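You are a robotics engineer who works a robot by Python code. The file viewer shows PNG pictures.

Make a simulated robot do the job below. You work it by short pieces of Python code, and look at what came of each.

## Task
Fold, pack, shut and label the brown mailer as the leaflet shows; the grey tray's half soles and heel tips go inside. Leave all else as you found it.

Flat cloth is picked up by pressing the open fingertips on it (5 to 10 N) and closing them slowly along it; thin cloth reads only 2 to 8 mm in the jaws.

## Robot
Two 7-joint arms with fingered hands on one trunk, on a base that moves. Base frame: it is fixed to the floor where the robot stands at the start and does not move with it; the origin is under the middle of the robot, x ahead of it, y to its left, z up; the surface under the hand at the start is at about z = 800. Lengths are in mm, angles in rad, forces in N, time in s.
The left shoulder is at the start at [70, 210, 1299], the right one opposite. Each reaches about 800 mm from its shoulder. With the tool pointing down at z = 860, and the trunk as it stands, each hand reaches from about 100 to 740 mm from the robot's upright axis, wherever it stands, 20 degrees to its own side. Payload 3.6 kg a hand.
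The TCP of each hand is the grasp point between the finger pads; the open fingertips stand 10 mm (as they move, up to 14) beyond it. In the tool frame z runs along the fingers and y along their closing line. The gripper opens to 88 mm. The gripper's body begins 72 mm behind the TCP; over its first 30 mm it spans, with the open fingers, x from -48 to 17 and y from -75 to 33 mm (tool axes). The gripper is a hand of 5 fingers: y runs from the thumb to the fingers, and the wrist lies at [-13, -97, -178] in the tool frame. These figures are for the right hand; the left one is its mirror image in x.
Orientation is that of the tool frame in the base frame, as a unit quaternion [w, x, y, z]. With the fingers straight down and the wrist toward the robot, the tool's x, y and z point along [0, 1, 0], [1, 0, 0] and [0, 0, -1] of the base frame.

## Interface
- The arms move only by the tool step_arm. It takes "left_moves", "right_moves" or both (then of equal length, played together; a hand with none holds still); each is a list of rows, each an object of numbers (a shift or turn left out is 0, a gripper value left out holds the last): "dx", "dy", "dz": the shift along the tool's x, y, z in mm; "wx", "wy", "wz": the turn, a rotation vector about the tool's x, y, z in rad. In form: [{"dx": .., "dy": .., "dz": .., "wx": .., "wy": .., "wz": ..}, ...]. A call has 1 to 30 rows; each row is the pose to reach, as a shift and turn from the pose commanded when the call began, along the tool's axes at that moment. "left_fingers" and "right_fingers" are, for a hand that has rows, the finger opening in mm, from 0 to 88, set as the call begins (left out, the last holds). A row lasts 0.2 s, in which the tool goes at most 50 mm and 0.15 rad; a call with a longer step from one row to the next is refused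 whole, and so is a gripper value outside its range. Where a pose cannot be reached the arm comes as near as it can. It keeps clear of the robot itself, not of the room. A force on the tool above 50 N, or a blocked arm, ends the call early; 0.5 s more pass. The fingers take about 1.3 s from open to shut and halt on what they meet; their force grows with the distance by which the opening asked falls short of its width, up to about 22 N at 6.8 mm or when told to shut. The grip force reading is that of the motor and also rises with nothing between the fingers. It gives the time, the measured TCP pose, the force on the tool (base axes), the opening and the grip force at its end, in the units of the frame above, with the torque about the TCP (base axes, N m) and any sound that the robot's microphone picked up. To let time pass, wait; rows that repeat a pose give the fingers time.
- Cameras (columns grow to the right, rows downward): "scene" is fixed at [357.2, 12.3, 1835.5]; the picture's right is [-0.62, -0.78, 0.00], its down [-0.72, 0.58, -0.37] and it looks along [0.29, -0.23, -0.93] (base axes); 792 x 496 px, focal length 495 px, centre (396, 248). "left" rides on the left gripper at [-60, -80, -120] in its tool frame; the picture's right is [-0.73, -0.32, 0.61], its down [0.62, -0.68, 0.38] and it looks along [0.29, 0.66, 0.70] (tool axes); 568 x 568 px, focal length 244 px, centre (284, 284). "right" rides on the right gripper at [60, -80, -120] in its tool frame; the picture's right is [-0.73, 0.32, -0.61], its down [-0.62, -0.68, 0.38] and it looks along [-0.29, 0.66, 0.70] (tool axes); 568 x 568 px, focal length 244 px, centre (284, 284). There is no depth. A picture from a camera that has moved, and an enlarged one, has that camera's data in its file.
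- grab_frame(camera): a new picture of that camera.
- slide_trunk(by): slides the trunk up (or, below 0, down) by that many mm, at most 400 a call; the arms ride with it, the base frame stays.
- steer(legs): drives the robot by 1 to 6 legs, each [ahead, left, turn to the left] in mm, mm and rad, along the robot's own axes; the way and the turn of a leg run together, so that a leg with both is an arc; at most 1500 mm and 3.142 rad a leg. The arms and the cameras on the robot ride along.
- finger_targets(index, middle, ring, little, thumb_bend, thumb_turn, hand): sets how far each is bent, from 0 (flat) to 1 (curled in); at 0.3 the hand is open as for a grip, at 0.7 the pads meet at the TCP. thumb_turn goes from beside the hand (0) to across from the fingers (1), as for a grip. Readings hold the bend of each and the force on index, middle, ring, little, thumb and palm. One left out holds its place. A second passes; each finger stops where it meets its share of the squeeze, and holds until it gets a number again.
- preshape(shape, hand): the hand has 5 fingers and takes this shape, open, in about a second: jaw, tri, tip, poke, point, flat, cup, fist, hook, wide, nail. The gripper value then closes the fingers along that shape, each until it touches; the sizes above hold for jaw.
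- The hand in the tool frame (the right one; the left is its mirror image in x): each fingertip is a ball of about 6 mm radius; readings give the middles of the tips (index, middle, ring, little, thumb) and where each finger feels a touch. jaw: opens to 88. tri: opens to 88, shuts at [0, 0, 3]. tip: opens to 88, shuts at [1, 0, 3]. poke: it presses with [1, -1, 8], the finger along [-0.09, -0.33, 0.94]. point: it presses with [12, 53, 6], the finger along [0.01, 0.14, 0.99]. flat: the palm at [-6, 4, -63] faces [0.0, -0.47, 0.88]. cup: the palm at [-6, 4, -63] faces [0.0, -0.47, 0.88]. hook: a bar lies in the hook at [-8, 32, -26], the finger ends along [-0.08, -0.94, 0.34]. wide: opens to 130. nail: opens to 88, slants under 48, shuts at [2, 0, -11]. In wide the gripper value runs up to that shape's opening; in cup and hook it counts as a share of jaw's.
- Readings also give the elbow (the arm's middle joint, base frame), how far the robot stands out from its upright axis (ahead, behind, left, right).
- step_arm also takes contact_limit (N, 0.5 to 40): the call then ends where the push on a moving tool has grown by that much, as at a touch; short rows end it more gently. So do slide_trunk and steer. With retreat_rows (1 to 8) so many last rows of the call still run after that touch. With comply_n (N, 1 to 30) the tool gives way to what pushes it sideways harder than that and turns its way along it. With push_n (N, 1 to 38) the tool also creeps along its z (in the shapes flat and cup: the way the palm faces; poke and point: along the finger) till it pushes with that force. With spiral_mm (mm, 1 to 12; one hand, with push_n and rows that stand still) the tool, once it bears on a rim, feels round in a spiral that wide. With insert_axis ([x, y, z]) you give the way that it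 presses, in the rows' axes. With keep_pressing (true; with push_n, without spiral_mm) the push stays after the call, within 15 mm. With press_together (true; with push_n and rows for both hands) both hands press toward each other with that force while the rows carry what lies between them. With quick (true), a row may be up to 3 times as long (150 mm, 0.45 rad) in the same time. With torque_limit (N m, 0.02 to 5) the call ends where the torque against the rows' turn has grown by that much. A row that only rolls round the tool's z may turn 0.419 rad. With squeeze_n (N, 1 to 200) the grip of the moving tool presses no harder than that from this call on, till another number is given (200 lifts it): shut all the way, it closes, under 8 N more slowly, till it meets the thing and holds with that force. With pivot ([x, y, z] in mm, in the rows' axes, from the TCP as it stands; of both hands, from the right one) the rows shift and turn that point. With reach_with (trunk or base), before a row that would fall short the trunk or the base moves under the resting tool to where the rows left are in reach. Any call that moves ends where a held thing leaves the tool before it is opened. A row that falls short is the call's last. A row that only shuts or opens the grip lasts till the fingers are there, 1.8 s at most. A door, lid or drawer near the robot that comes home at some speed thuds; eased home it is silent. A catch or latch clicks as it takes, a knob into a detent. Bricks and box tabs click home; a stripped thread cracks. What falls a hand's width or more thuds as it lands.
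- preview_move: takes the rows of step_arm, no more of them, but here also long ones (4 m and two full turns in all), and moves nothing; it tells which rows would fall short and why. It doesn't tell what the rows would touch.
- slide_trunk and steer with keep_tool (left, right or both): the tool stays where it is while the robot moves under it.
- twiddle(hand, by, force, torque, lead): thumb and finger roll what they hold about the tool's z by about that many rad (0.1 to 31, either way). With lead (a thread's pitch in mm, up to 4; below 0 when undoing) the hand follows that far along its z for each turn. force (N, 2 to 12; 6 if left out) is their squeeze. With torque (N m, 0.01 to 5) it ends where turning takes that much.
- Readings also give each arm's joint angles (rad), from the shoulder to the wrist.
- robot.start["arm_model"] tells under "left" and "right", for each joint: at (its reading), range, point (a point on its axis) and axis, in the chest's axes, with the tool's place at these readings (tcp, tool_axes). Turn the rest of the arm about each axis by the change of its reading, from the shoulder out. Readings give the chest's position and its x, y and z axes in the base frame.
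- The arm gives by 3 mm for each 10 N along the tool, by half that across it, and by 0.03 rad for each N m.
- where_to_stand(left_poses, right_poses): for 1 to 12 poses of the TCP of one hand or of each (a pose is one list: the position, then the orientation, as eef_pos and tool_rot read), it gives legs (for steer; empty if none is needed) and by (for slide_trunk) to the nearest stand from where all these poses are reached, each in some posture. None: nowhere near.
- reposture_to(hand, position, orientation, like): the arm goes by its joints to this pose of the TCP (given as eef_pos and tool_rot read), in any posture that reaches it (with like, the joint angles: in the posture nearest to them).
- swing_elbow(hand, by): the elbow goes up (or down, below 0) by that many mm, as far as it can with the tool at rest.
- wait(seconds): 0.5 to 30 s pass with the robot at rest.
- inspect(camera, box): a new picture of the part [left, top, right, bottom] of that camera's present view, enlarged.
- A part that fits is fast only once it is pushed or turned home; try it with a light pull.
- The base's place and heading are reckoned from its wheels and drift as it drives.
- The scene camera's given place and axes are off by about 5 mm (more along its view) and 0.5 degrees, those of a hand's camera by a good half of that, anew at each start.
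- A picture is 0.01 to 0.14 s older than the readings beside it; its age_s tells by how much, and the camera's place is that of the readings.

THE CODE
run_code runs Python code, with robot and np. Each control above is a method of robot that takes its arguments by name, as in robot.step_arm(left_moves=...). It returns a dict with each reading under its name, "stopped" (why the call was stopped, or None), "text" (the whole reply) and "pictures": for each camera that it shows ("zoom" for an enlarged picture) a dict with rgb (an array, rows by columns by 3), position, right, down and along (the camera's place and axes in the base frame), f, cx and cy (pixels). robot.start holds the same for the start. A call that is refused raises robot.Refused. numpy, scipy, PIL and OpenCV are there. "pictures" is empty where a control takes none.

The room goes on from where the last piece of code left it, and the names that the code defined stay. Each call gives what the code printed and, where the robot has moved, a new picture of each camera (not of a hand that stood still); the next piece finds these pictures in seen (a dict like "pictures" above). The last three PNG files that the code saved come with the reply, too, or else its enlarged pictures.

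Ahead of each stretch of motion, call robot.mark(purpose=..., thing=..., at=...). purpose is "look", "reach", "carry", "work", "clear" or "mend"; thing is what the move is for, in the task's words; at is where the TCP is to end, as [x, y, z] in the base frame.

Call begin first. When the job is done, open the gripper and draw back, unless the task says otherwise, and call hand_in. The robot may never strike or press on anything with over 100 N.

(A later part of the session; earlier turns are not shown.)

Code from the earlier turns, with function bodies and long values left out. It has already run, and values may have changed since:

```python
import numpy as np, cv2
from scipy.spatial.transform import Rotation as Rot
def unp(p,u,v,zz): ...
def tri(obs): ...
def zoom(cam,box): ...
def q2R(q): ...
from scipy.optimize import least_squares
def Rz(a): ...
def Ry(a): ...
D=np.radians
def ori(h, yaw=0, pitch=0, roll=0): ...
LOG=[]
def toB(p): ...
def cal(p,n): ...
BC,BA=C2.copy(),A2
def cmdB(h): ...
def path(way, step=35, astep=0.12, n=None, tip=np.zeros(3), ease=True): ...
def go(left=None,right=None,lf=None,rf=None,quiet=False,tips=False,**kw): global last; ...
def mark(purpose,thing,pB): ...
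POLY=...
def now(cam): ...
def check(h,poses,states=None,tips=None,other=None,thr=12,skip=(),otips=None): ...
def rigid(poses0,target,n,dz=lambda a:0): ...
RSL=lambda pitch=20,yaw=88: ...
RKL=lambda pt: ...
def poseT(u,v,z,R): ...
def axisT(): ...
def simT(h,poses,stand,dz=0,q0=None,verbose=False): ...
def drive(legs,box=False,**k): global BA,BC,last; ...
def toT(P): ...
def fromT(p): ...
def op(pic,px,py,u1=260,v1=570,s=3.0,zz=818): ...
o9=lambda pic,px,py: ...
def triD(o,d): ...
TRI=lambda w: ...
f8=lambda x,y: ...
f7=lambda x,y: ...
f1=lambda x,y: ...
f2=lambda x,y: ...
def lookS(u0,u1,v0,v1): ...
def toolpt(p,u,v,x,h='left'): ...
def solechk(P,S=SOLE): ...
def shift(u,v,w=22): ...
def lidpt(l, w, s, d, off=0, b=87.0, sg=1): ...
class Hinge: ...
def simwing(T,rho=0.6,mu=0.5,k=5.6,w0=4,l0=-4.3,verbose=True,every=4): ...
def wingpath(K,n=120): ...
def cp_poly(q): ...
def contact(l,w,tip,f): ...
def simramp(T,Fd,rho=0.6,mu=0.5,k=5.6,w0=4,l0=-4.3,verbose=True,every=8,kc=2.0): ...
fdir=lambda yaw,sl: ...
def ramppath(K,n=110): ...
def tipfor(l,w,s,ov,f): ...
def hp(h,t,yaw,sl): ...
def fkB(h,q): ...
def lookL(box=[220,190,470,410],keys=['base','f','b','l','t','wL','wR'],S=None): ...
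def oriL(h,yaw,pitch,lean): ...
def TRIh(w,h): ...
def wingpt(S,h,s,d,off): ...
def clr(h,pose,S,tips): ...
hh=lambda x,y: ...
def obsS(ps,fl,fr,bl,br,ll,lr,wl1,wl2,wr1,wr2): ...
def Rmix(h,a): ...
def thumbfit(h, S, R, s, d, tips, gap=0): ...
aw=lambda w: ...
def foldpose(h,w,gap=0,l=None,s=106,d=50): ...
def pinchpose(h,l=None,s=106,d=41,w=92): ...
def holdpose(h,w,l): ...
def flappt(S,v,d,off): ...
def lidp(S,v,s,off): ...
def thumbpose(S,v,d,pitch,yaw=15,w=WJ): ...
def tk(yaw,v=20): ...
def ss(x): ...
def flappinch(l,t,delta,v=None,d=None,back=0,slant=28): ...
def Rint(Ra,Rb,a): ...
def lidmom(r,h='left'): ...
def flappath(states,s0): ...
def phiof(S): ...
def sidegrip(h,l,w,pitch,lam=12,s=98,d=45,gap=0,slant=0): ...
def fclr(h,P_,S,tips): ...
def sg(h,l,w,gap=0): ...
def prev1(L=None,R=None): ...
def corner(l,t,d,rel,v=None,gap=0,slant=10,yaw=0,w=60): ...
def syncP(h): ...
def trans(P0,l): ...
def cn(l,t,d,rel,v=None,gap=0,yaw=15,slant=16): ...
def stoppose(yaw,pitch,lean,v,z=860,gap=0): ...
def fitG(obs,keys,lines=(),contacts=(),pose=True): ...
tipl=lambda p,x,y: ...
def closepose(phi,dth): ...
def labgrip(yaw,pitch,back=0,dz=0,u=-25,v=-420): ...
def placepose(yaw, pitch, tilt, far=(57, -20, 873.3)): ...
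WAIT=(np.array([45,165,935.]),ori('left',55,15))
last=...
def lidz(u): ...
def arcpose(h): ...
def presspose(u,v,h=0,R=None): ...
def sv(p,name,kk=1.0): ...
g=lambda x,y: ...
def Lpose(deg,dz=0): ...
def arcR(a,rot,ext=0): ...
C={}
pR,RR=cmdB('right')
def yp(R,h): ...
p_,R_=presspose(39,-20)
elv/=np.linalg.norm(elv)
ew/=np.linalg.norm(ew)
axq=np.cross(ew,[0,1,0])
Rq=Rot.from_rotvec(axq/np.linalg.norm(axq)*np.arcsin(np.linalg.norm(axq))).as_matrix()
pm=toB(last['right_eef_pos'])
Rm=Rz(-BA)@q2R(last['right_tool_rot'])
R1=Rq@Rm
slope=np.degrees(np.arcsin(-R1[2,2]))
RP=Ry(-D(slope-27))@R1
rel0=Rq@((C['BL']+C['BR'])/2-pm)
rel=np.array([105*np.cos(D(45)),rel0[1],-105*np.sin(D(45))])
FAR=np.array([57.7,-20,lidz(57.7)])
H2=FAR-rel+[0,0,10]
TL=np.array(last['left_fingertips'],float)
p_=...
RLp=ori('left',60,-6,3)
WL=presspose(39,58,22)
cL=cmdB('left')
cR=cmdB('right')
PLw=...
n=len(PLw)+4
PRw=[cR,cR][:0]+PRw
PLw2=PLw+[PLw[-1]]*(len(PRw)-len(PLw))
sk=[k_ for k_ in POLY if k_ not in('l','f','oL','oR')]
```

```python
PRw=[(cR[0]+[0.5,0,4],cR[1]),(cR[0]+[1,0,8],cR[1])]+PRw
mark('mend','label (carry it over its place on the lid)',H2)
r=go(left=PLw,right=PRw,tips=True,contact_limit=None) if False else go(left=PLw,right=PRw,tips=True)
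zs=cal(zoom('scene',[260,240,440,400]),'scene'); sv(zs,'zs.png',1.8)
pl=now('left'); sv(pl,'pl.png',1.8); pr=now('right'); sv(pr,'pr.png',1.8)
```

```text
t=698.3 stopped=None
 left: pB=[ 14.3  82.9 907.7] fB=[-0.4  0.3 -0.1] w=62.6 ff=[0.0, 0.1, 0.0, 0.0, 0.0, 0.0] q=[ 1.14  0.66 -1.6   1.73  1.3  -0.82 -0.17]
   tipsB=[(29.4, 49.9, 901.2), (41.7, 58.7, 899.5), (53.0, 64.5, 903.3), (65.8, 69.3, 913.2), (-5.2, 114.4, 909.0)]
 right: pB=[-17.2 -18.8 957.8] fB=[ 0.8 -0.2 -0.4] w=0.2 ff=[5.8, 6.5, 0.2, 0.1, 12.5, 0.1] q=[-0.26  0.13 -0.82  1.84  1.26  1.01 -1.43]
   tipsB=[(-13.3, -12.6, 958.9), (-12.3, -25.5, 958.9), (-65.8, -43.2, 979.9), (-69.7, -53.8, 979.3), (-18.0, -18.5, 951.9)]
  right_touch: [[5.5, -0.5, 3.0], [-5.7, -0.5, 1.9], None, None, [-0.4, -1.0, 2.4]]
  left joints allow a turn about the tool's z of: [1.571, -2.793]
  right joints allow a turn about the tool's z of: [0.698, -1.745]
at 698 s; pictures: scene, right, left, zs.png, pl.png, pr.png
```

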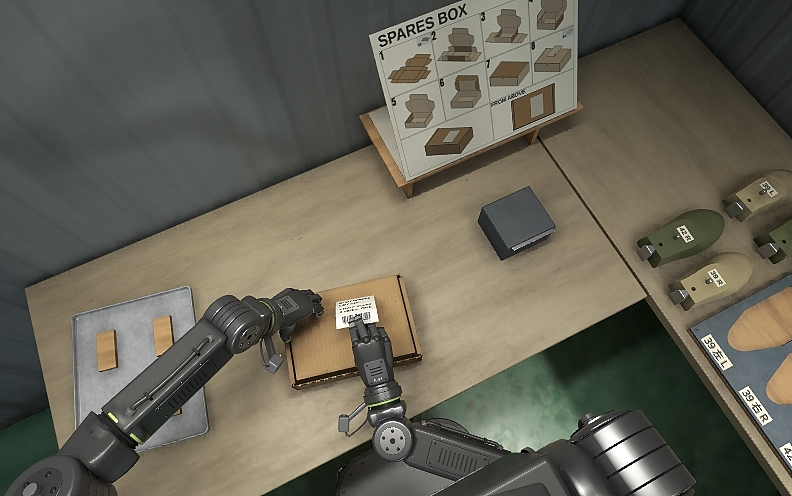

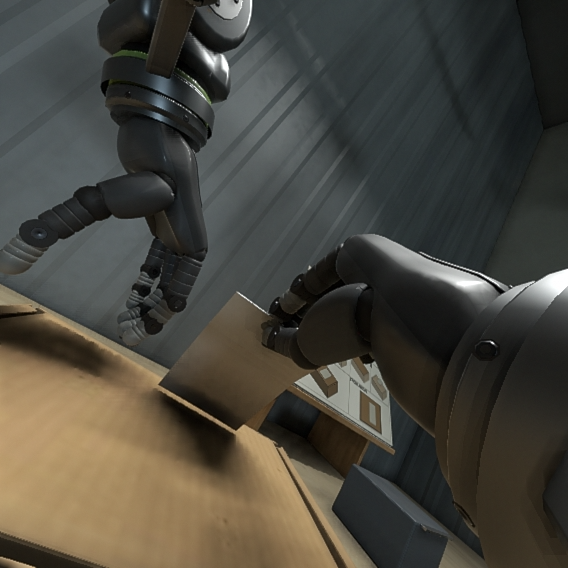

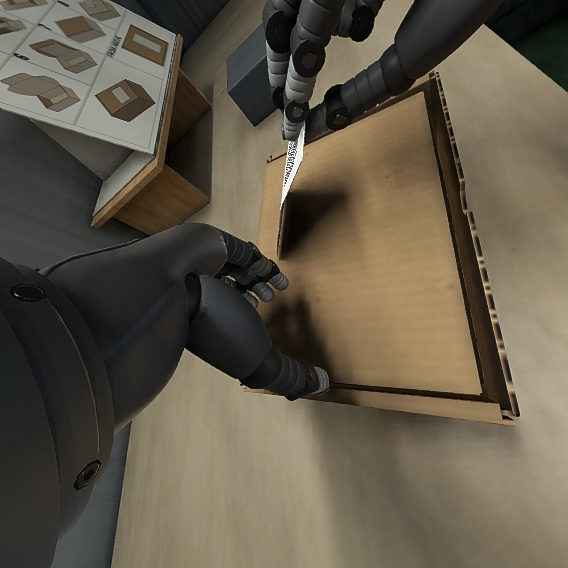

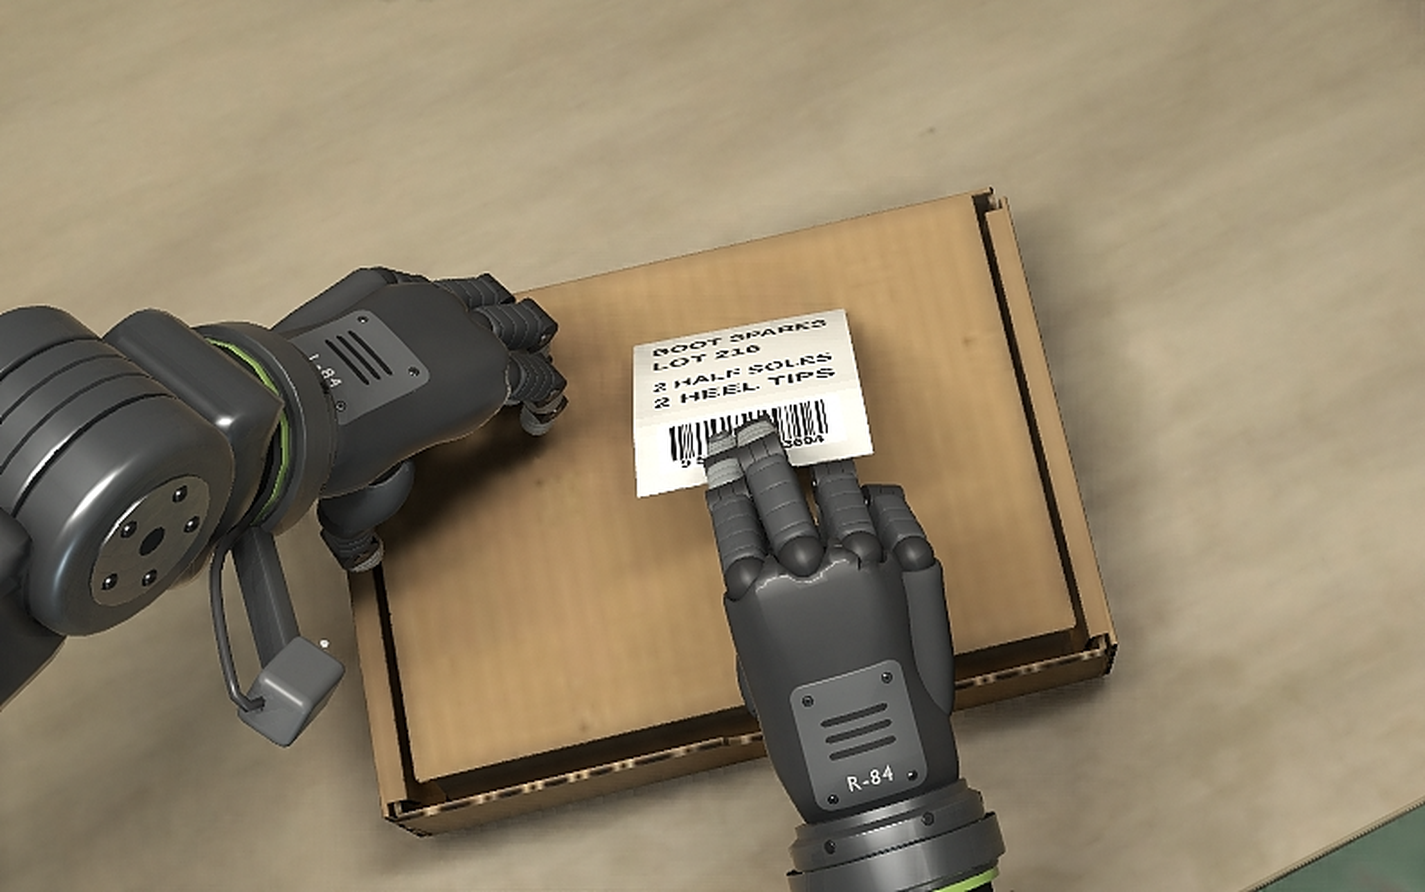

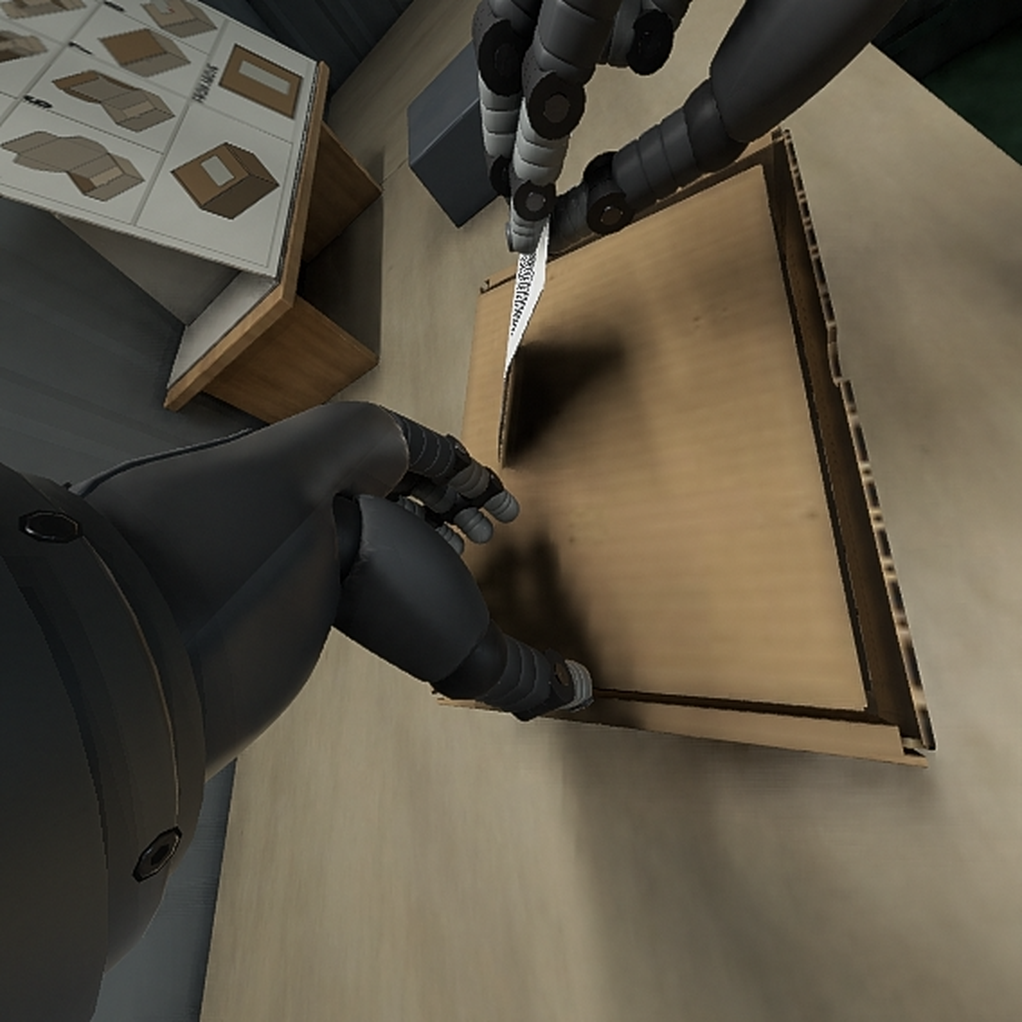

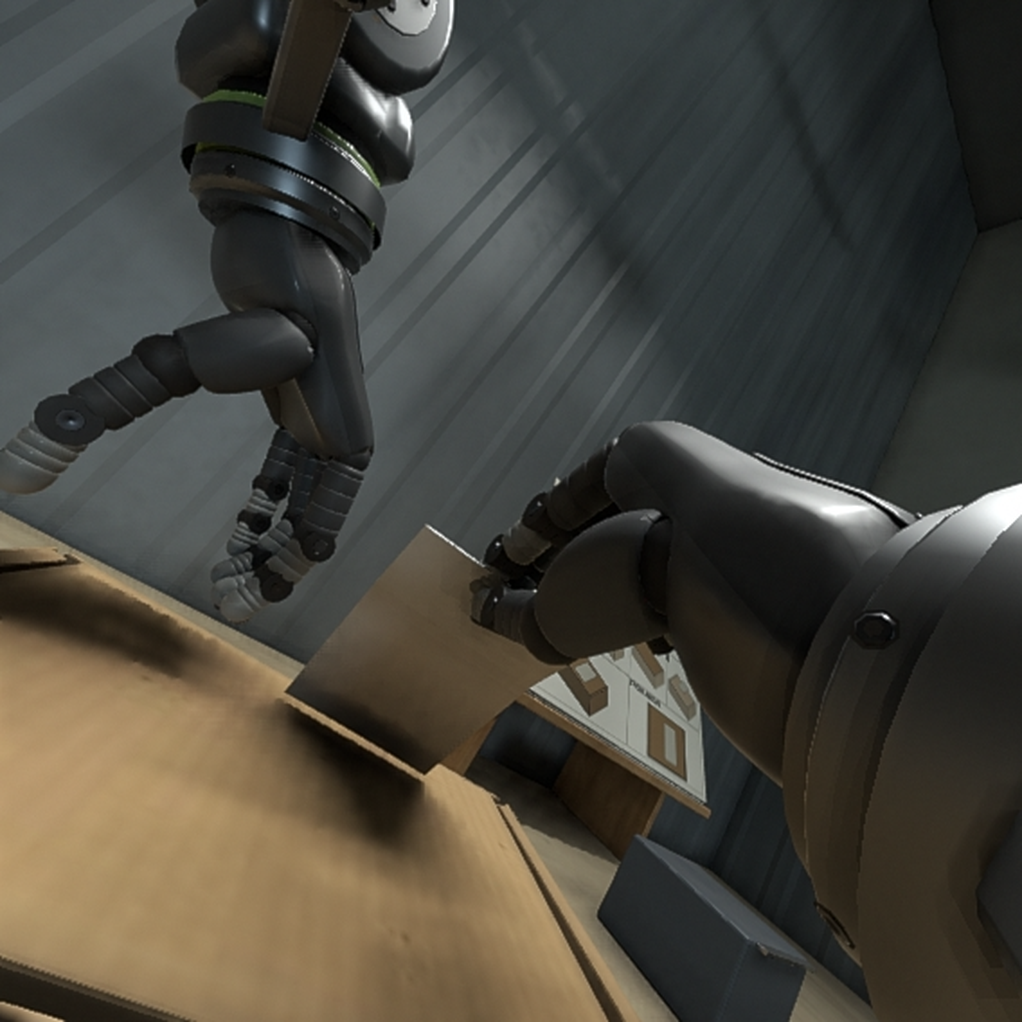

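```python
obs=[(zs,g(417,782),'l',(311.7,115,-1.5)),(zs,g(1075,627),'l',(311.7,-115,-1.5)),(zs,g(993,188),'b',(152.2,-122.7,0)),
     (pl,g(867,709),'l',(311.7,115,-1.5)),(pl,g(762,166),'l',(311.7,-115,-1.5)),(pl,g(481,291),'b',(152.2,-122.7,0)),(pr,g(497,797),'b',(152.2,-122.7,0))]
fitG(obs,[])
for nm,o in {'BL':[(zs,633,346),(pr,285,692),(pl,501,462)],'BR':[(zs,845,309),(pr,424,774)],'NL':[(zs,637,497),(pr,427,526)]}.items():
    X,e=tri([(p,*g(a,b)) for p,a,b in o]); C[nm]=toB(X); print(nm,C[nm].round(1),np.round(e,1))
d=C['BL']-C['BR']; print(np.linalg.norm(d),np.degrees(np.arctan2(-d[0],d[1])),np.linalg.norm(C['NL']-C['BL']))
print(cmdB('right')[0],toB(last['right_eef_pos']))
for a in((637,497),(874,455)): print(toB(unp(zs,*g(*a),C['NL'][2])).round(1))
for a in((633,346),(845,309)): print(toB(unp(zs,*g(*a),C['BL'][2])).round(1))
zf=zoom('scene',[500,70,570,140]); sv(zf,'zf.png',1.5)
```

```text
box in table frame [-10.7   2.6] -12.53
{} res [ 0.   0.4  0.3 -1.1 -1.3  0.7 -0.1  1.6 -1.5 -0.7 -0.9 -0.8 -0.2  3.8]
BL [ 51.7  13.3 878.4] [2.1 0.3 2. ]
BR [ 49.6 -61.3 877.5] [0.4 0.4]
NL [-20.8  16.1 962.6] [1. 1.]
74.62234188485803 -1.612441469295831 111.12279573285909
[-15.855 -19.604 957.337] [-16.468 -19.851 957.8  ]
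[-20.6  17.1 962.6]
[-25.  -59.  962.6]
[ 53.5  14.6 878.4]
[ 49.2 -61.6 878.4]
at 698 s; pictures: zf.png
```

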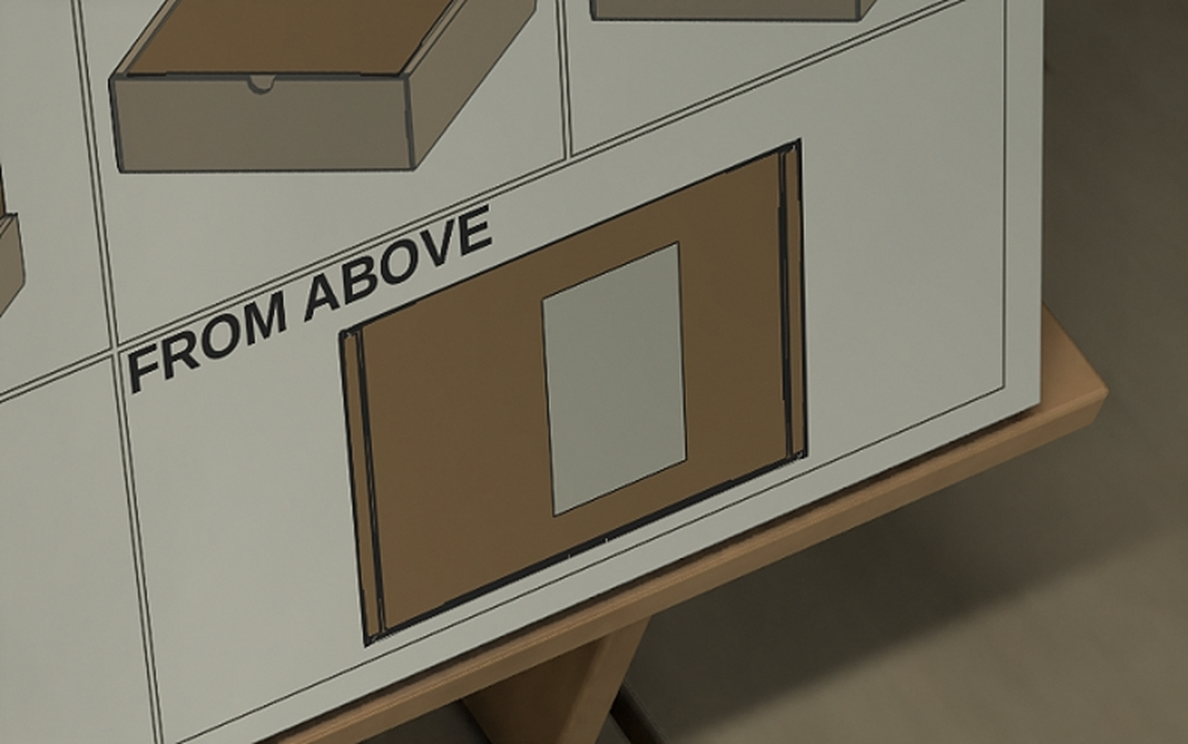

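```python
Hm=cv2.getPerspectiveTransform(np.float32([[339,331],[800,139],[807,456],[364,646]]),np.float32([[83,127],[83,-127],[-85,-127],[-85,127]]))
print(cv2.perspectiveTransform(np.float32([[[542,300],[678,241],[686,459],[554,516]]]),Hm).round(1))
cR=cmdB('right'); RP=Rz(D(2.6))@cR[1]
offs=toB(last['right_eef_pos'])-cR[0]; print('offs',offs)
rel=Rz(D(2.6))@(np.array([51,-23.8,878.])-cR[0]); print(rel)
th0=np.arctan2(-rel[2],rel[0]); Lc=np.hypot(rel[0],rel[2])
def arcpose(h):
    th=np.arcsin(h/Lc); L=np.interp(np.degrees(th),[15,28,np.degrees(th0)],[Lc-0.2,Lc+1.0,Lc])
    return (FAR+[-np.sqrt(L*L-h*h),-rel[1],h],RP)
h0=-rel[2]
PD=[(cR[0]+(arcpose(h0)[0]-cR[0])*a*[1,1,b],Rint(cR[1],RP,a)) for a,b in((0.3,0.2),(0.7,0.5),(1,0.8))]+[arcpose(h) for h in (h0-2,73,68,62,56,50,44,38,33,29,27,27)]
print([p.round(1) for p,_ in PD])
check('right',PD,thr=45,skip=sk); print(prev1(None,PD))
PP=presspose(39,-20); cL=cmdB('left')
PLp=path([cL,(presspose(39,10,16)),(presspose(39,-20,10))],step=14)
check('left',PLp+[PP],thr=45,skip=sk,other=[PD[-1]]); print(prev1(PLp+[PP]))
```

```text
[[[ 56.1  17.8]
  [ 57.1 -57.9]
  [-58.6 -57.8]
  [-58.9  17.7]]]
offs [-0.614 -0.247  0.463]
[ 66.976  -1.159 -79.337]
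[array([-13.9, -19.4, 957. ]), array([-11.2, -19.1, 955.6]), array([ -9.3, -18.8, 953.4]), array([-11.7, -18.8, 950.4]), array([-16.5, -18.8, 946.1]), array([-21.3, -18.8, 941.1]), array([-26.3, -18.8, 935.1]), array([-30.7, -18.8, 929.1]), array([-34.4, -18.8, 923.1]), array([-37.1, -18.8, 917.1]), array([-39.4, -18.8, 911.1]), array([-40.9, -18.8, 906.1]), array([-41.9, -18.8, 902.1]), array([-42.4, -18.8, 900.1]), array([-42.4, -18.8, 900.1])]
right 15 rows: {'f': (11.7, 13, 'thumb'), 'l': (14.0, 13, 'thumb')}
every row is in reach
left 9 rows: {'l': (-0.8, 8, 'middle tip'), 'oL': (32.4, 0, 'thumb tip'), 'other hand': (41.3, 8, 'index')}
every row is in reach
at 698 s; pictures: scene
```

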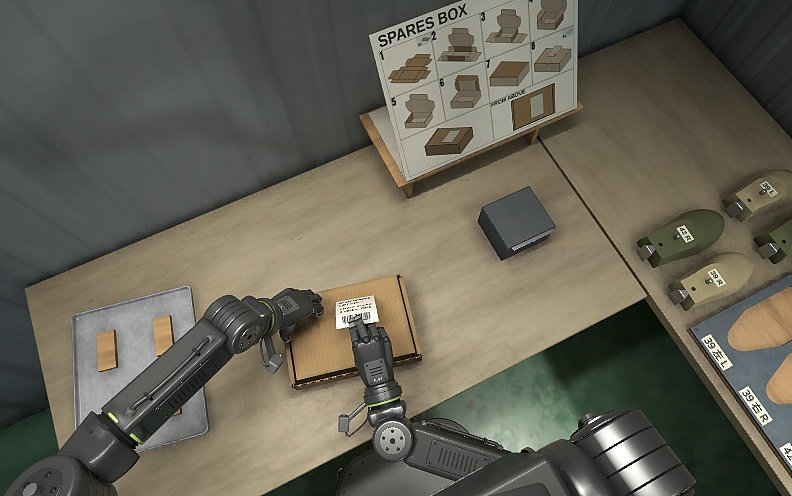

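```python
mark('mend','label (lay it at its place on the lid)',PD[-1][0])
r=go(right=PD,tips=True,squeeze_n=7,rf=0)
zs=cal(zoom('scene',[280,260,430,400]),'scene'); sv(zs,'zs.png',1.8)
pl=now('left'); sv(pl,'pl.png',1.8); pr=now('right'); sv(pr,'pr.png',1.8)
```

```text
t=701.4 stopped=None
 left: pB=[ 16.   81.3 907.7] fB=[-0.2  0.   0.5] w=62.6 ff=[0.0, 0.1, 0.0, 0.0, 0.1, 0.0] q=[ 1.14  0.66 -1.6   1.73  1.3  -0.82 -0.17]
   tipsB=[(30.7, 48.2, 901.1), (43.1, 56.9, 899.4), (54.5, 62.5, 903.2), (67.4, 67.3, 913.1), (-3.2, 113.0, 909.0)]
 right: pB=[-42.5 -18.3 900.3] fB=[-0.6  0.1  0.8] w=0.2 ff=[3.1, 3.1, 0.1, 0.0, 6.5, 0.0] q=[-0.25  0.17 -0.89  1.66  1.18  1.1  -1.22]
   tipsB=[(-39.3, -9.7, 901.5), (-37.0, -26.3, 900.6), (-90.1, -44.9, 922.3), (-93.6, -55.6, 921.6), (-42.7, -18.2, 893.3)]
  right_touch: [[7.8, -0.7, 3.3], [-8.3, -1.1, 3.1], None, None, [-0.3, -1.7, 3.5]]
  right joints allow a turn about the tool's z of: [0.873, -1.047]
at 701 s; pictures: scene, right, zs.png, pl.png, pr.png
```

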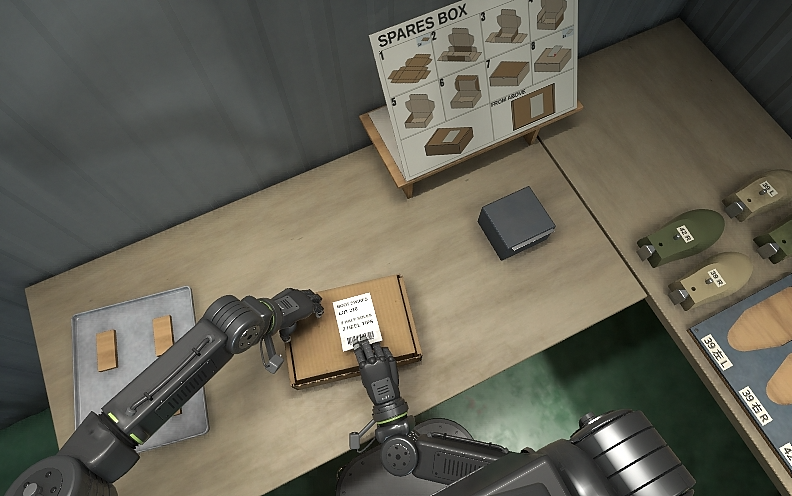

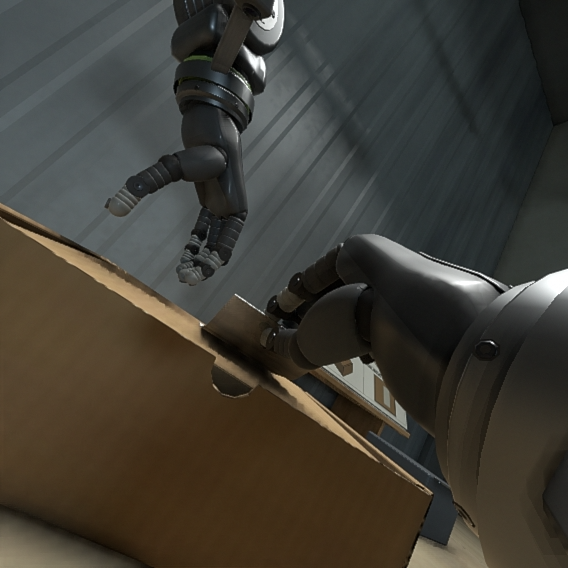

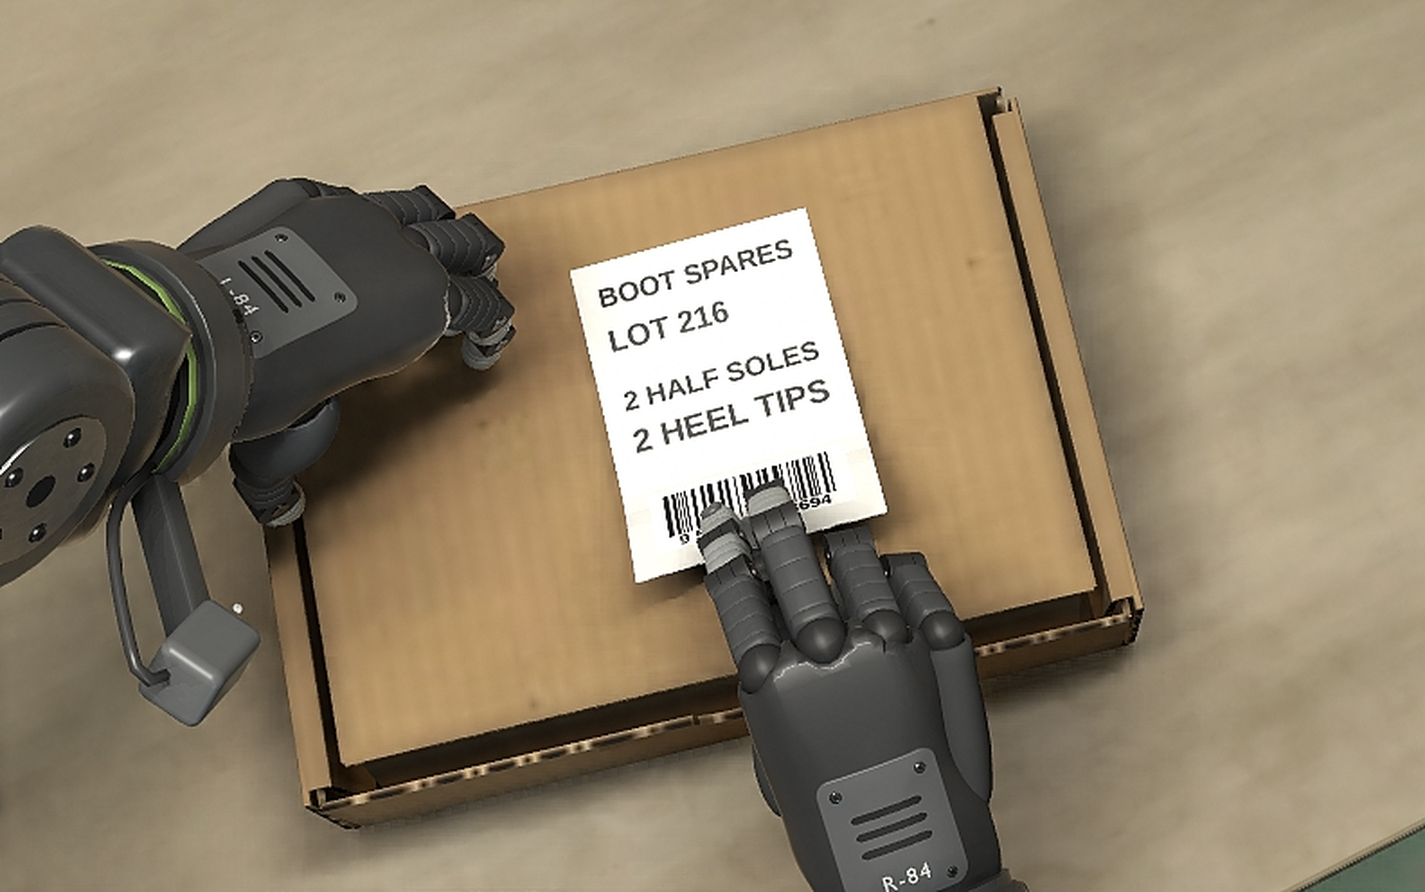

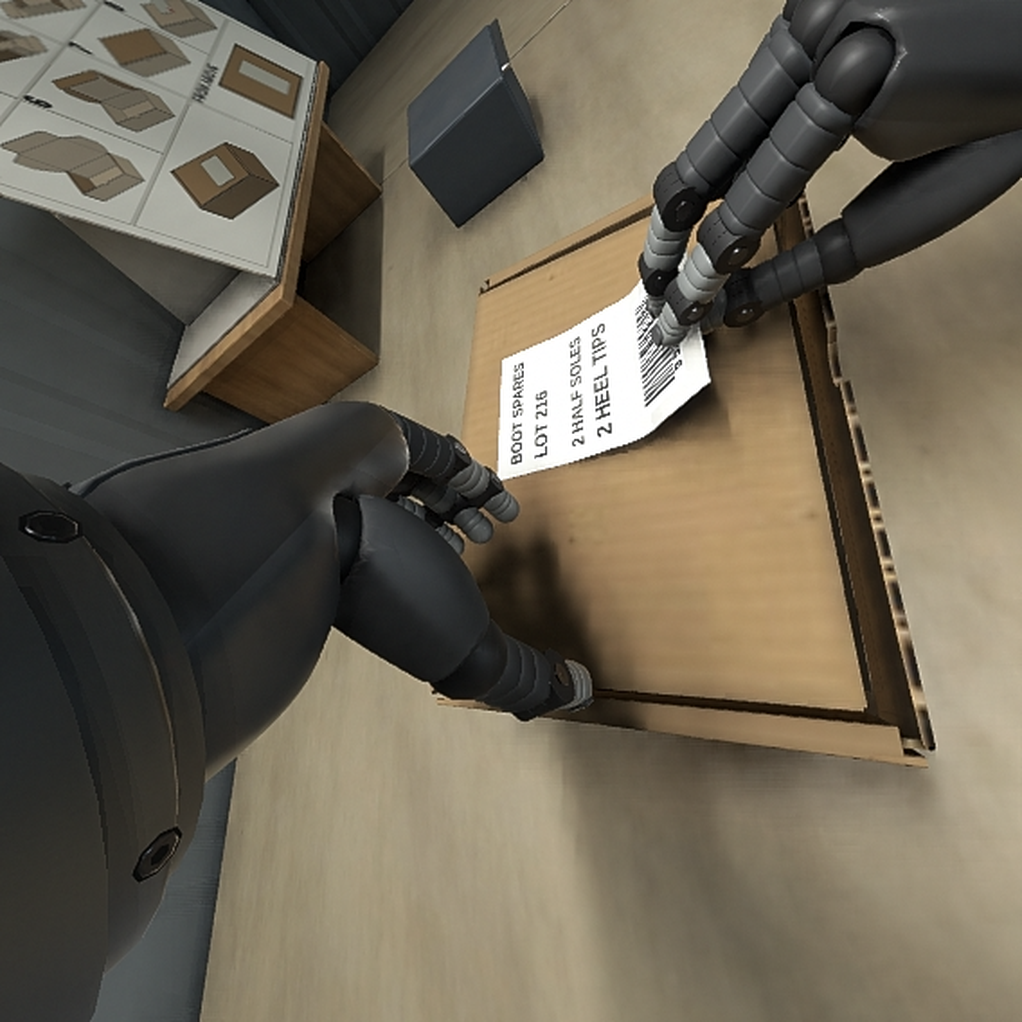

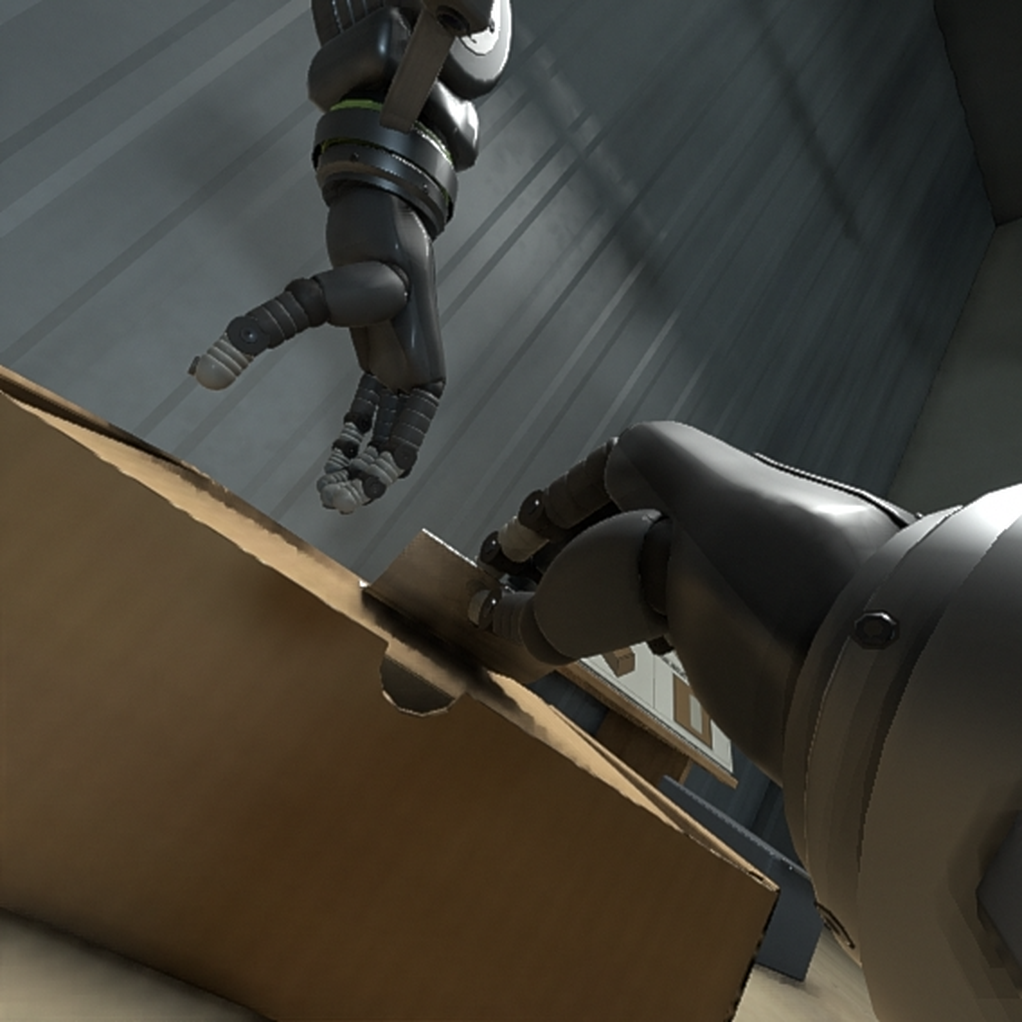

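```python
def lidpt(p,a,b):
    X=toB(unp(p,*g(a,b),872.5)); return toB(unp(p,*g(a,b),lidz(X[0])+0.4)).round(1)
for nm,a in dict(BL=(570,270),BR=(806,208),lidFL=(341,765),lidFR=(1095,587),lidBR=(977,95),backR=(1000,87)).items(): print(nm,lidpt(zs,*a))
for nm,a in dict(BR=(501,359),lidFL=(867,709)).items(): print('left cam',nm,lidpt(pl,*a))
X,e=tri([(zs,*g(636,583)),(pl,*g(711,381)),(pr,*g(424,531))]); print('NL',toB(X).round(1),np.round(e,1))
print('NR',toB(unp(zs,*g(887,513),X[2])).round(1))
```

```text
BL [ 55.7  21.1 873.4]
BR [ 58.1 -54.9 873.5]
lidFL [-76.1 115.4 870.2]
lidFR [ -77.4 -114.5  870.2]
lidBR [  81.8 -115.9  874.1]
backR [  82.6 -123.7  874.1]
left cam BR [ 58.9 -57.1 873.5]
left cam lidFL [-77.2 113.4 870.2]
NL [-50.8  17.  902.8] [0.9 0.7 0.5]
NR [-47.4 -58.1 902.8]
at 701 s; pictures: none, as the robot has not moved
```

```python
cL=cmdB('left')
PLp=path([cL,presspose(39,15,17),presspose(39,-17,8),presspose(39,-18,2)],step=16)+[presspose(39,-18,h) for h in(0.5,-0.5,-1.5,-2.5,-3.3,-3.3)]
print([p.round(0) for p,_ in PLp])
mark('work','label (press its far end on)',PLp[-1][0])
r=go(left=PLp[:-6],quiet=True)
r=go(left=PLp[-6:],tips=True,contact_limit=13)
```

```text
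[array([ 14.,  72., 908.]), array([ 13.,  61., 906.]), array([ 13.,  48., 904.]), array([ 13.,  34., 902.]), array([ 13.,  19., 900.]), array([ 13.,   9., 896.]), array([ 13.,   7., 888.]), array([ 13.,   7., 887.]), array([ 13.,   7., 886.]), array([ 13.,   7., 885.]), array([ 13.,   7., 884.]), array([ 13.,   7., 883.]), array([ 13.,   7., 883.])]
t=704.6 stopped=None
 left: pB=[ 14.6   6.8 886.2] fB=[ 0.1 -0.   7.7] w=61.9 ff=[0.0, 7.4, 0.1, 0.1, 0.0, 0.0] q=[ 1.09  0.47 -1.63  1.66  1.12 -0.8   0.04]
   tipsB=[(29.7, -26.3, 879.9), (41.1, -17.7, 880.3), (53.3, -11.7, 882.1), (66.1, -6.8, 892.0), (-4.8, 38.3, 887.2)]
 right: pB=[-42.8 -18.6 900.1] fB=[ 0.2 -0.2 -0.3] w=0.2 ff=[3.2, 3.0, 0.0, 0.0, 6.4, 0.0] q=[-0.25  0.17 -0.89  1.66  1.18  1.1  -1.22]
   tipsB=[(-39.6, -9.9, 901.3), (-37.3, -26.6, 900.4), (-90.4, -45.2, 922.1), (-93.9, -55.9, 921.4), (-43.0, -18.5, 893.1)]
  left_touch: [None, [13.4, 35.0, 9.0], None, None, None]
  right_touch: [[7.7, -2.0, 3.0], [-8.4, -1.0, 2.6], None, None, [0.4, -0.5, 2.5]]
  left joints allow a turn about the tool's z of: [1.571, -1.047]
at 705 s; pictures: scene, left
```

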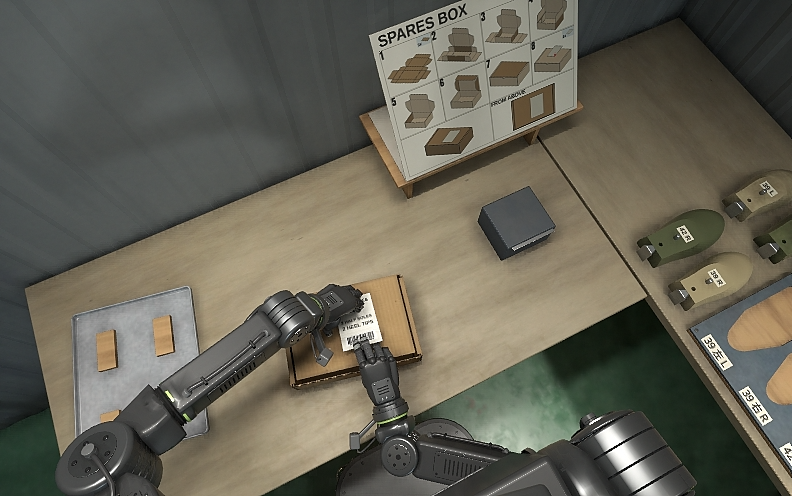

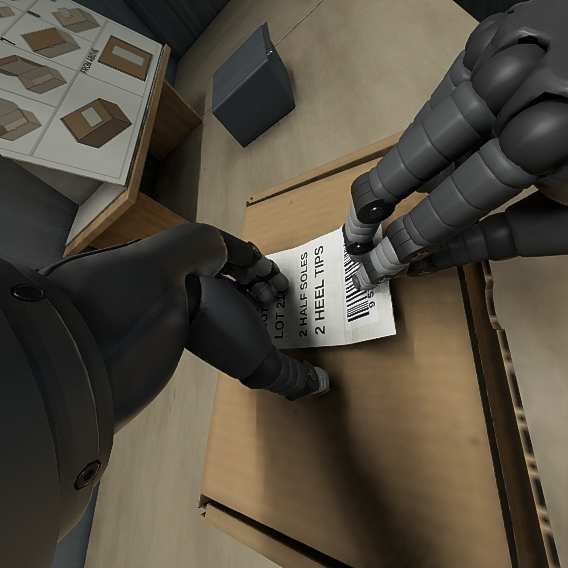

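```python
cR=cmdB('right')
mark('clear','label (let go of its near end)',cR[0])
r=go(left=[presspose(39,-18,h) for h in(-4.2,-5,-5.3,-5.3,-5.3,-5.3)],right=[cR]*6,rf=14,tips=True)
zs=cal(zoom('scene',[280,260,430,400]),'scene'); sv(zs,'zs.png',1.8)
pl=now('left'); sv(pl,'pl.png',1.8); pr=now('right'); sv(pr,'pr.png',1.8)
```

```text
t=707.9 stopped=None
 left: pB=[ 13.    6.2 885.9] fB=[-2.8  1.8 13. ] w=62.0 ff=[0.0, 13.5, 0.1, 0.0, 0.1, 0.0] q=[ 1.09  0.47 -1.63  1.66  1.12 -0.8   0.04]
   tipsB=[(28.1, -26.8, 879.9), (38.5, -17.5, 880.0), (51.8, -12.2, 882.1), (64.5, -7.2, 892.2), (-6.5, 37.8, 886.6)]
 right: pB=[-42.6 -18.5 900.2] fB=[-0.2  0.  -0.1] w=14.8 ff=[0.0, 0.1, 0.1, 0.0, 0.9, 0.1] q=[-0.25  0.17 -0.89  1.66  1.18  1.1  -1.22]
   tipsB=[(-34.3, -9.0, 909.6), (-32.6, -25.5, 909.8), (-83.9, -43.8, 916.3), (-88.6, -54.7, 917.3), (-46.9, -18.7, 885.8)]
  left_mean force: [-0.58, 2.21, 13.01]
  left_touch: [None, [13.0, 36.0, 10.8], None, None, None]
  right_mean force: [-0.14, 0.15, 0.13]
  right_touch: [None, None, None, None, [0.2, -10.1, 2.9]]
  left joints allow a turn about the tool's z of: [1.396, -1.047]
  right joints allow a turn about the tool's z of: [0.873, -1.047]
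at 708 s; pictures: scene, right, zs.png, pl.png, pr.png
```

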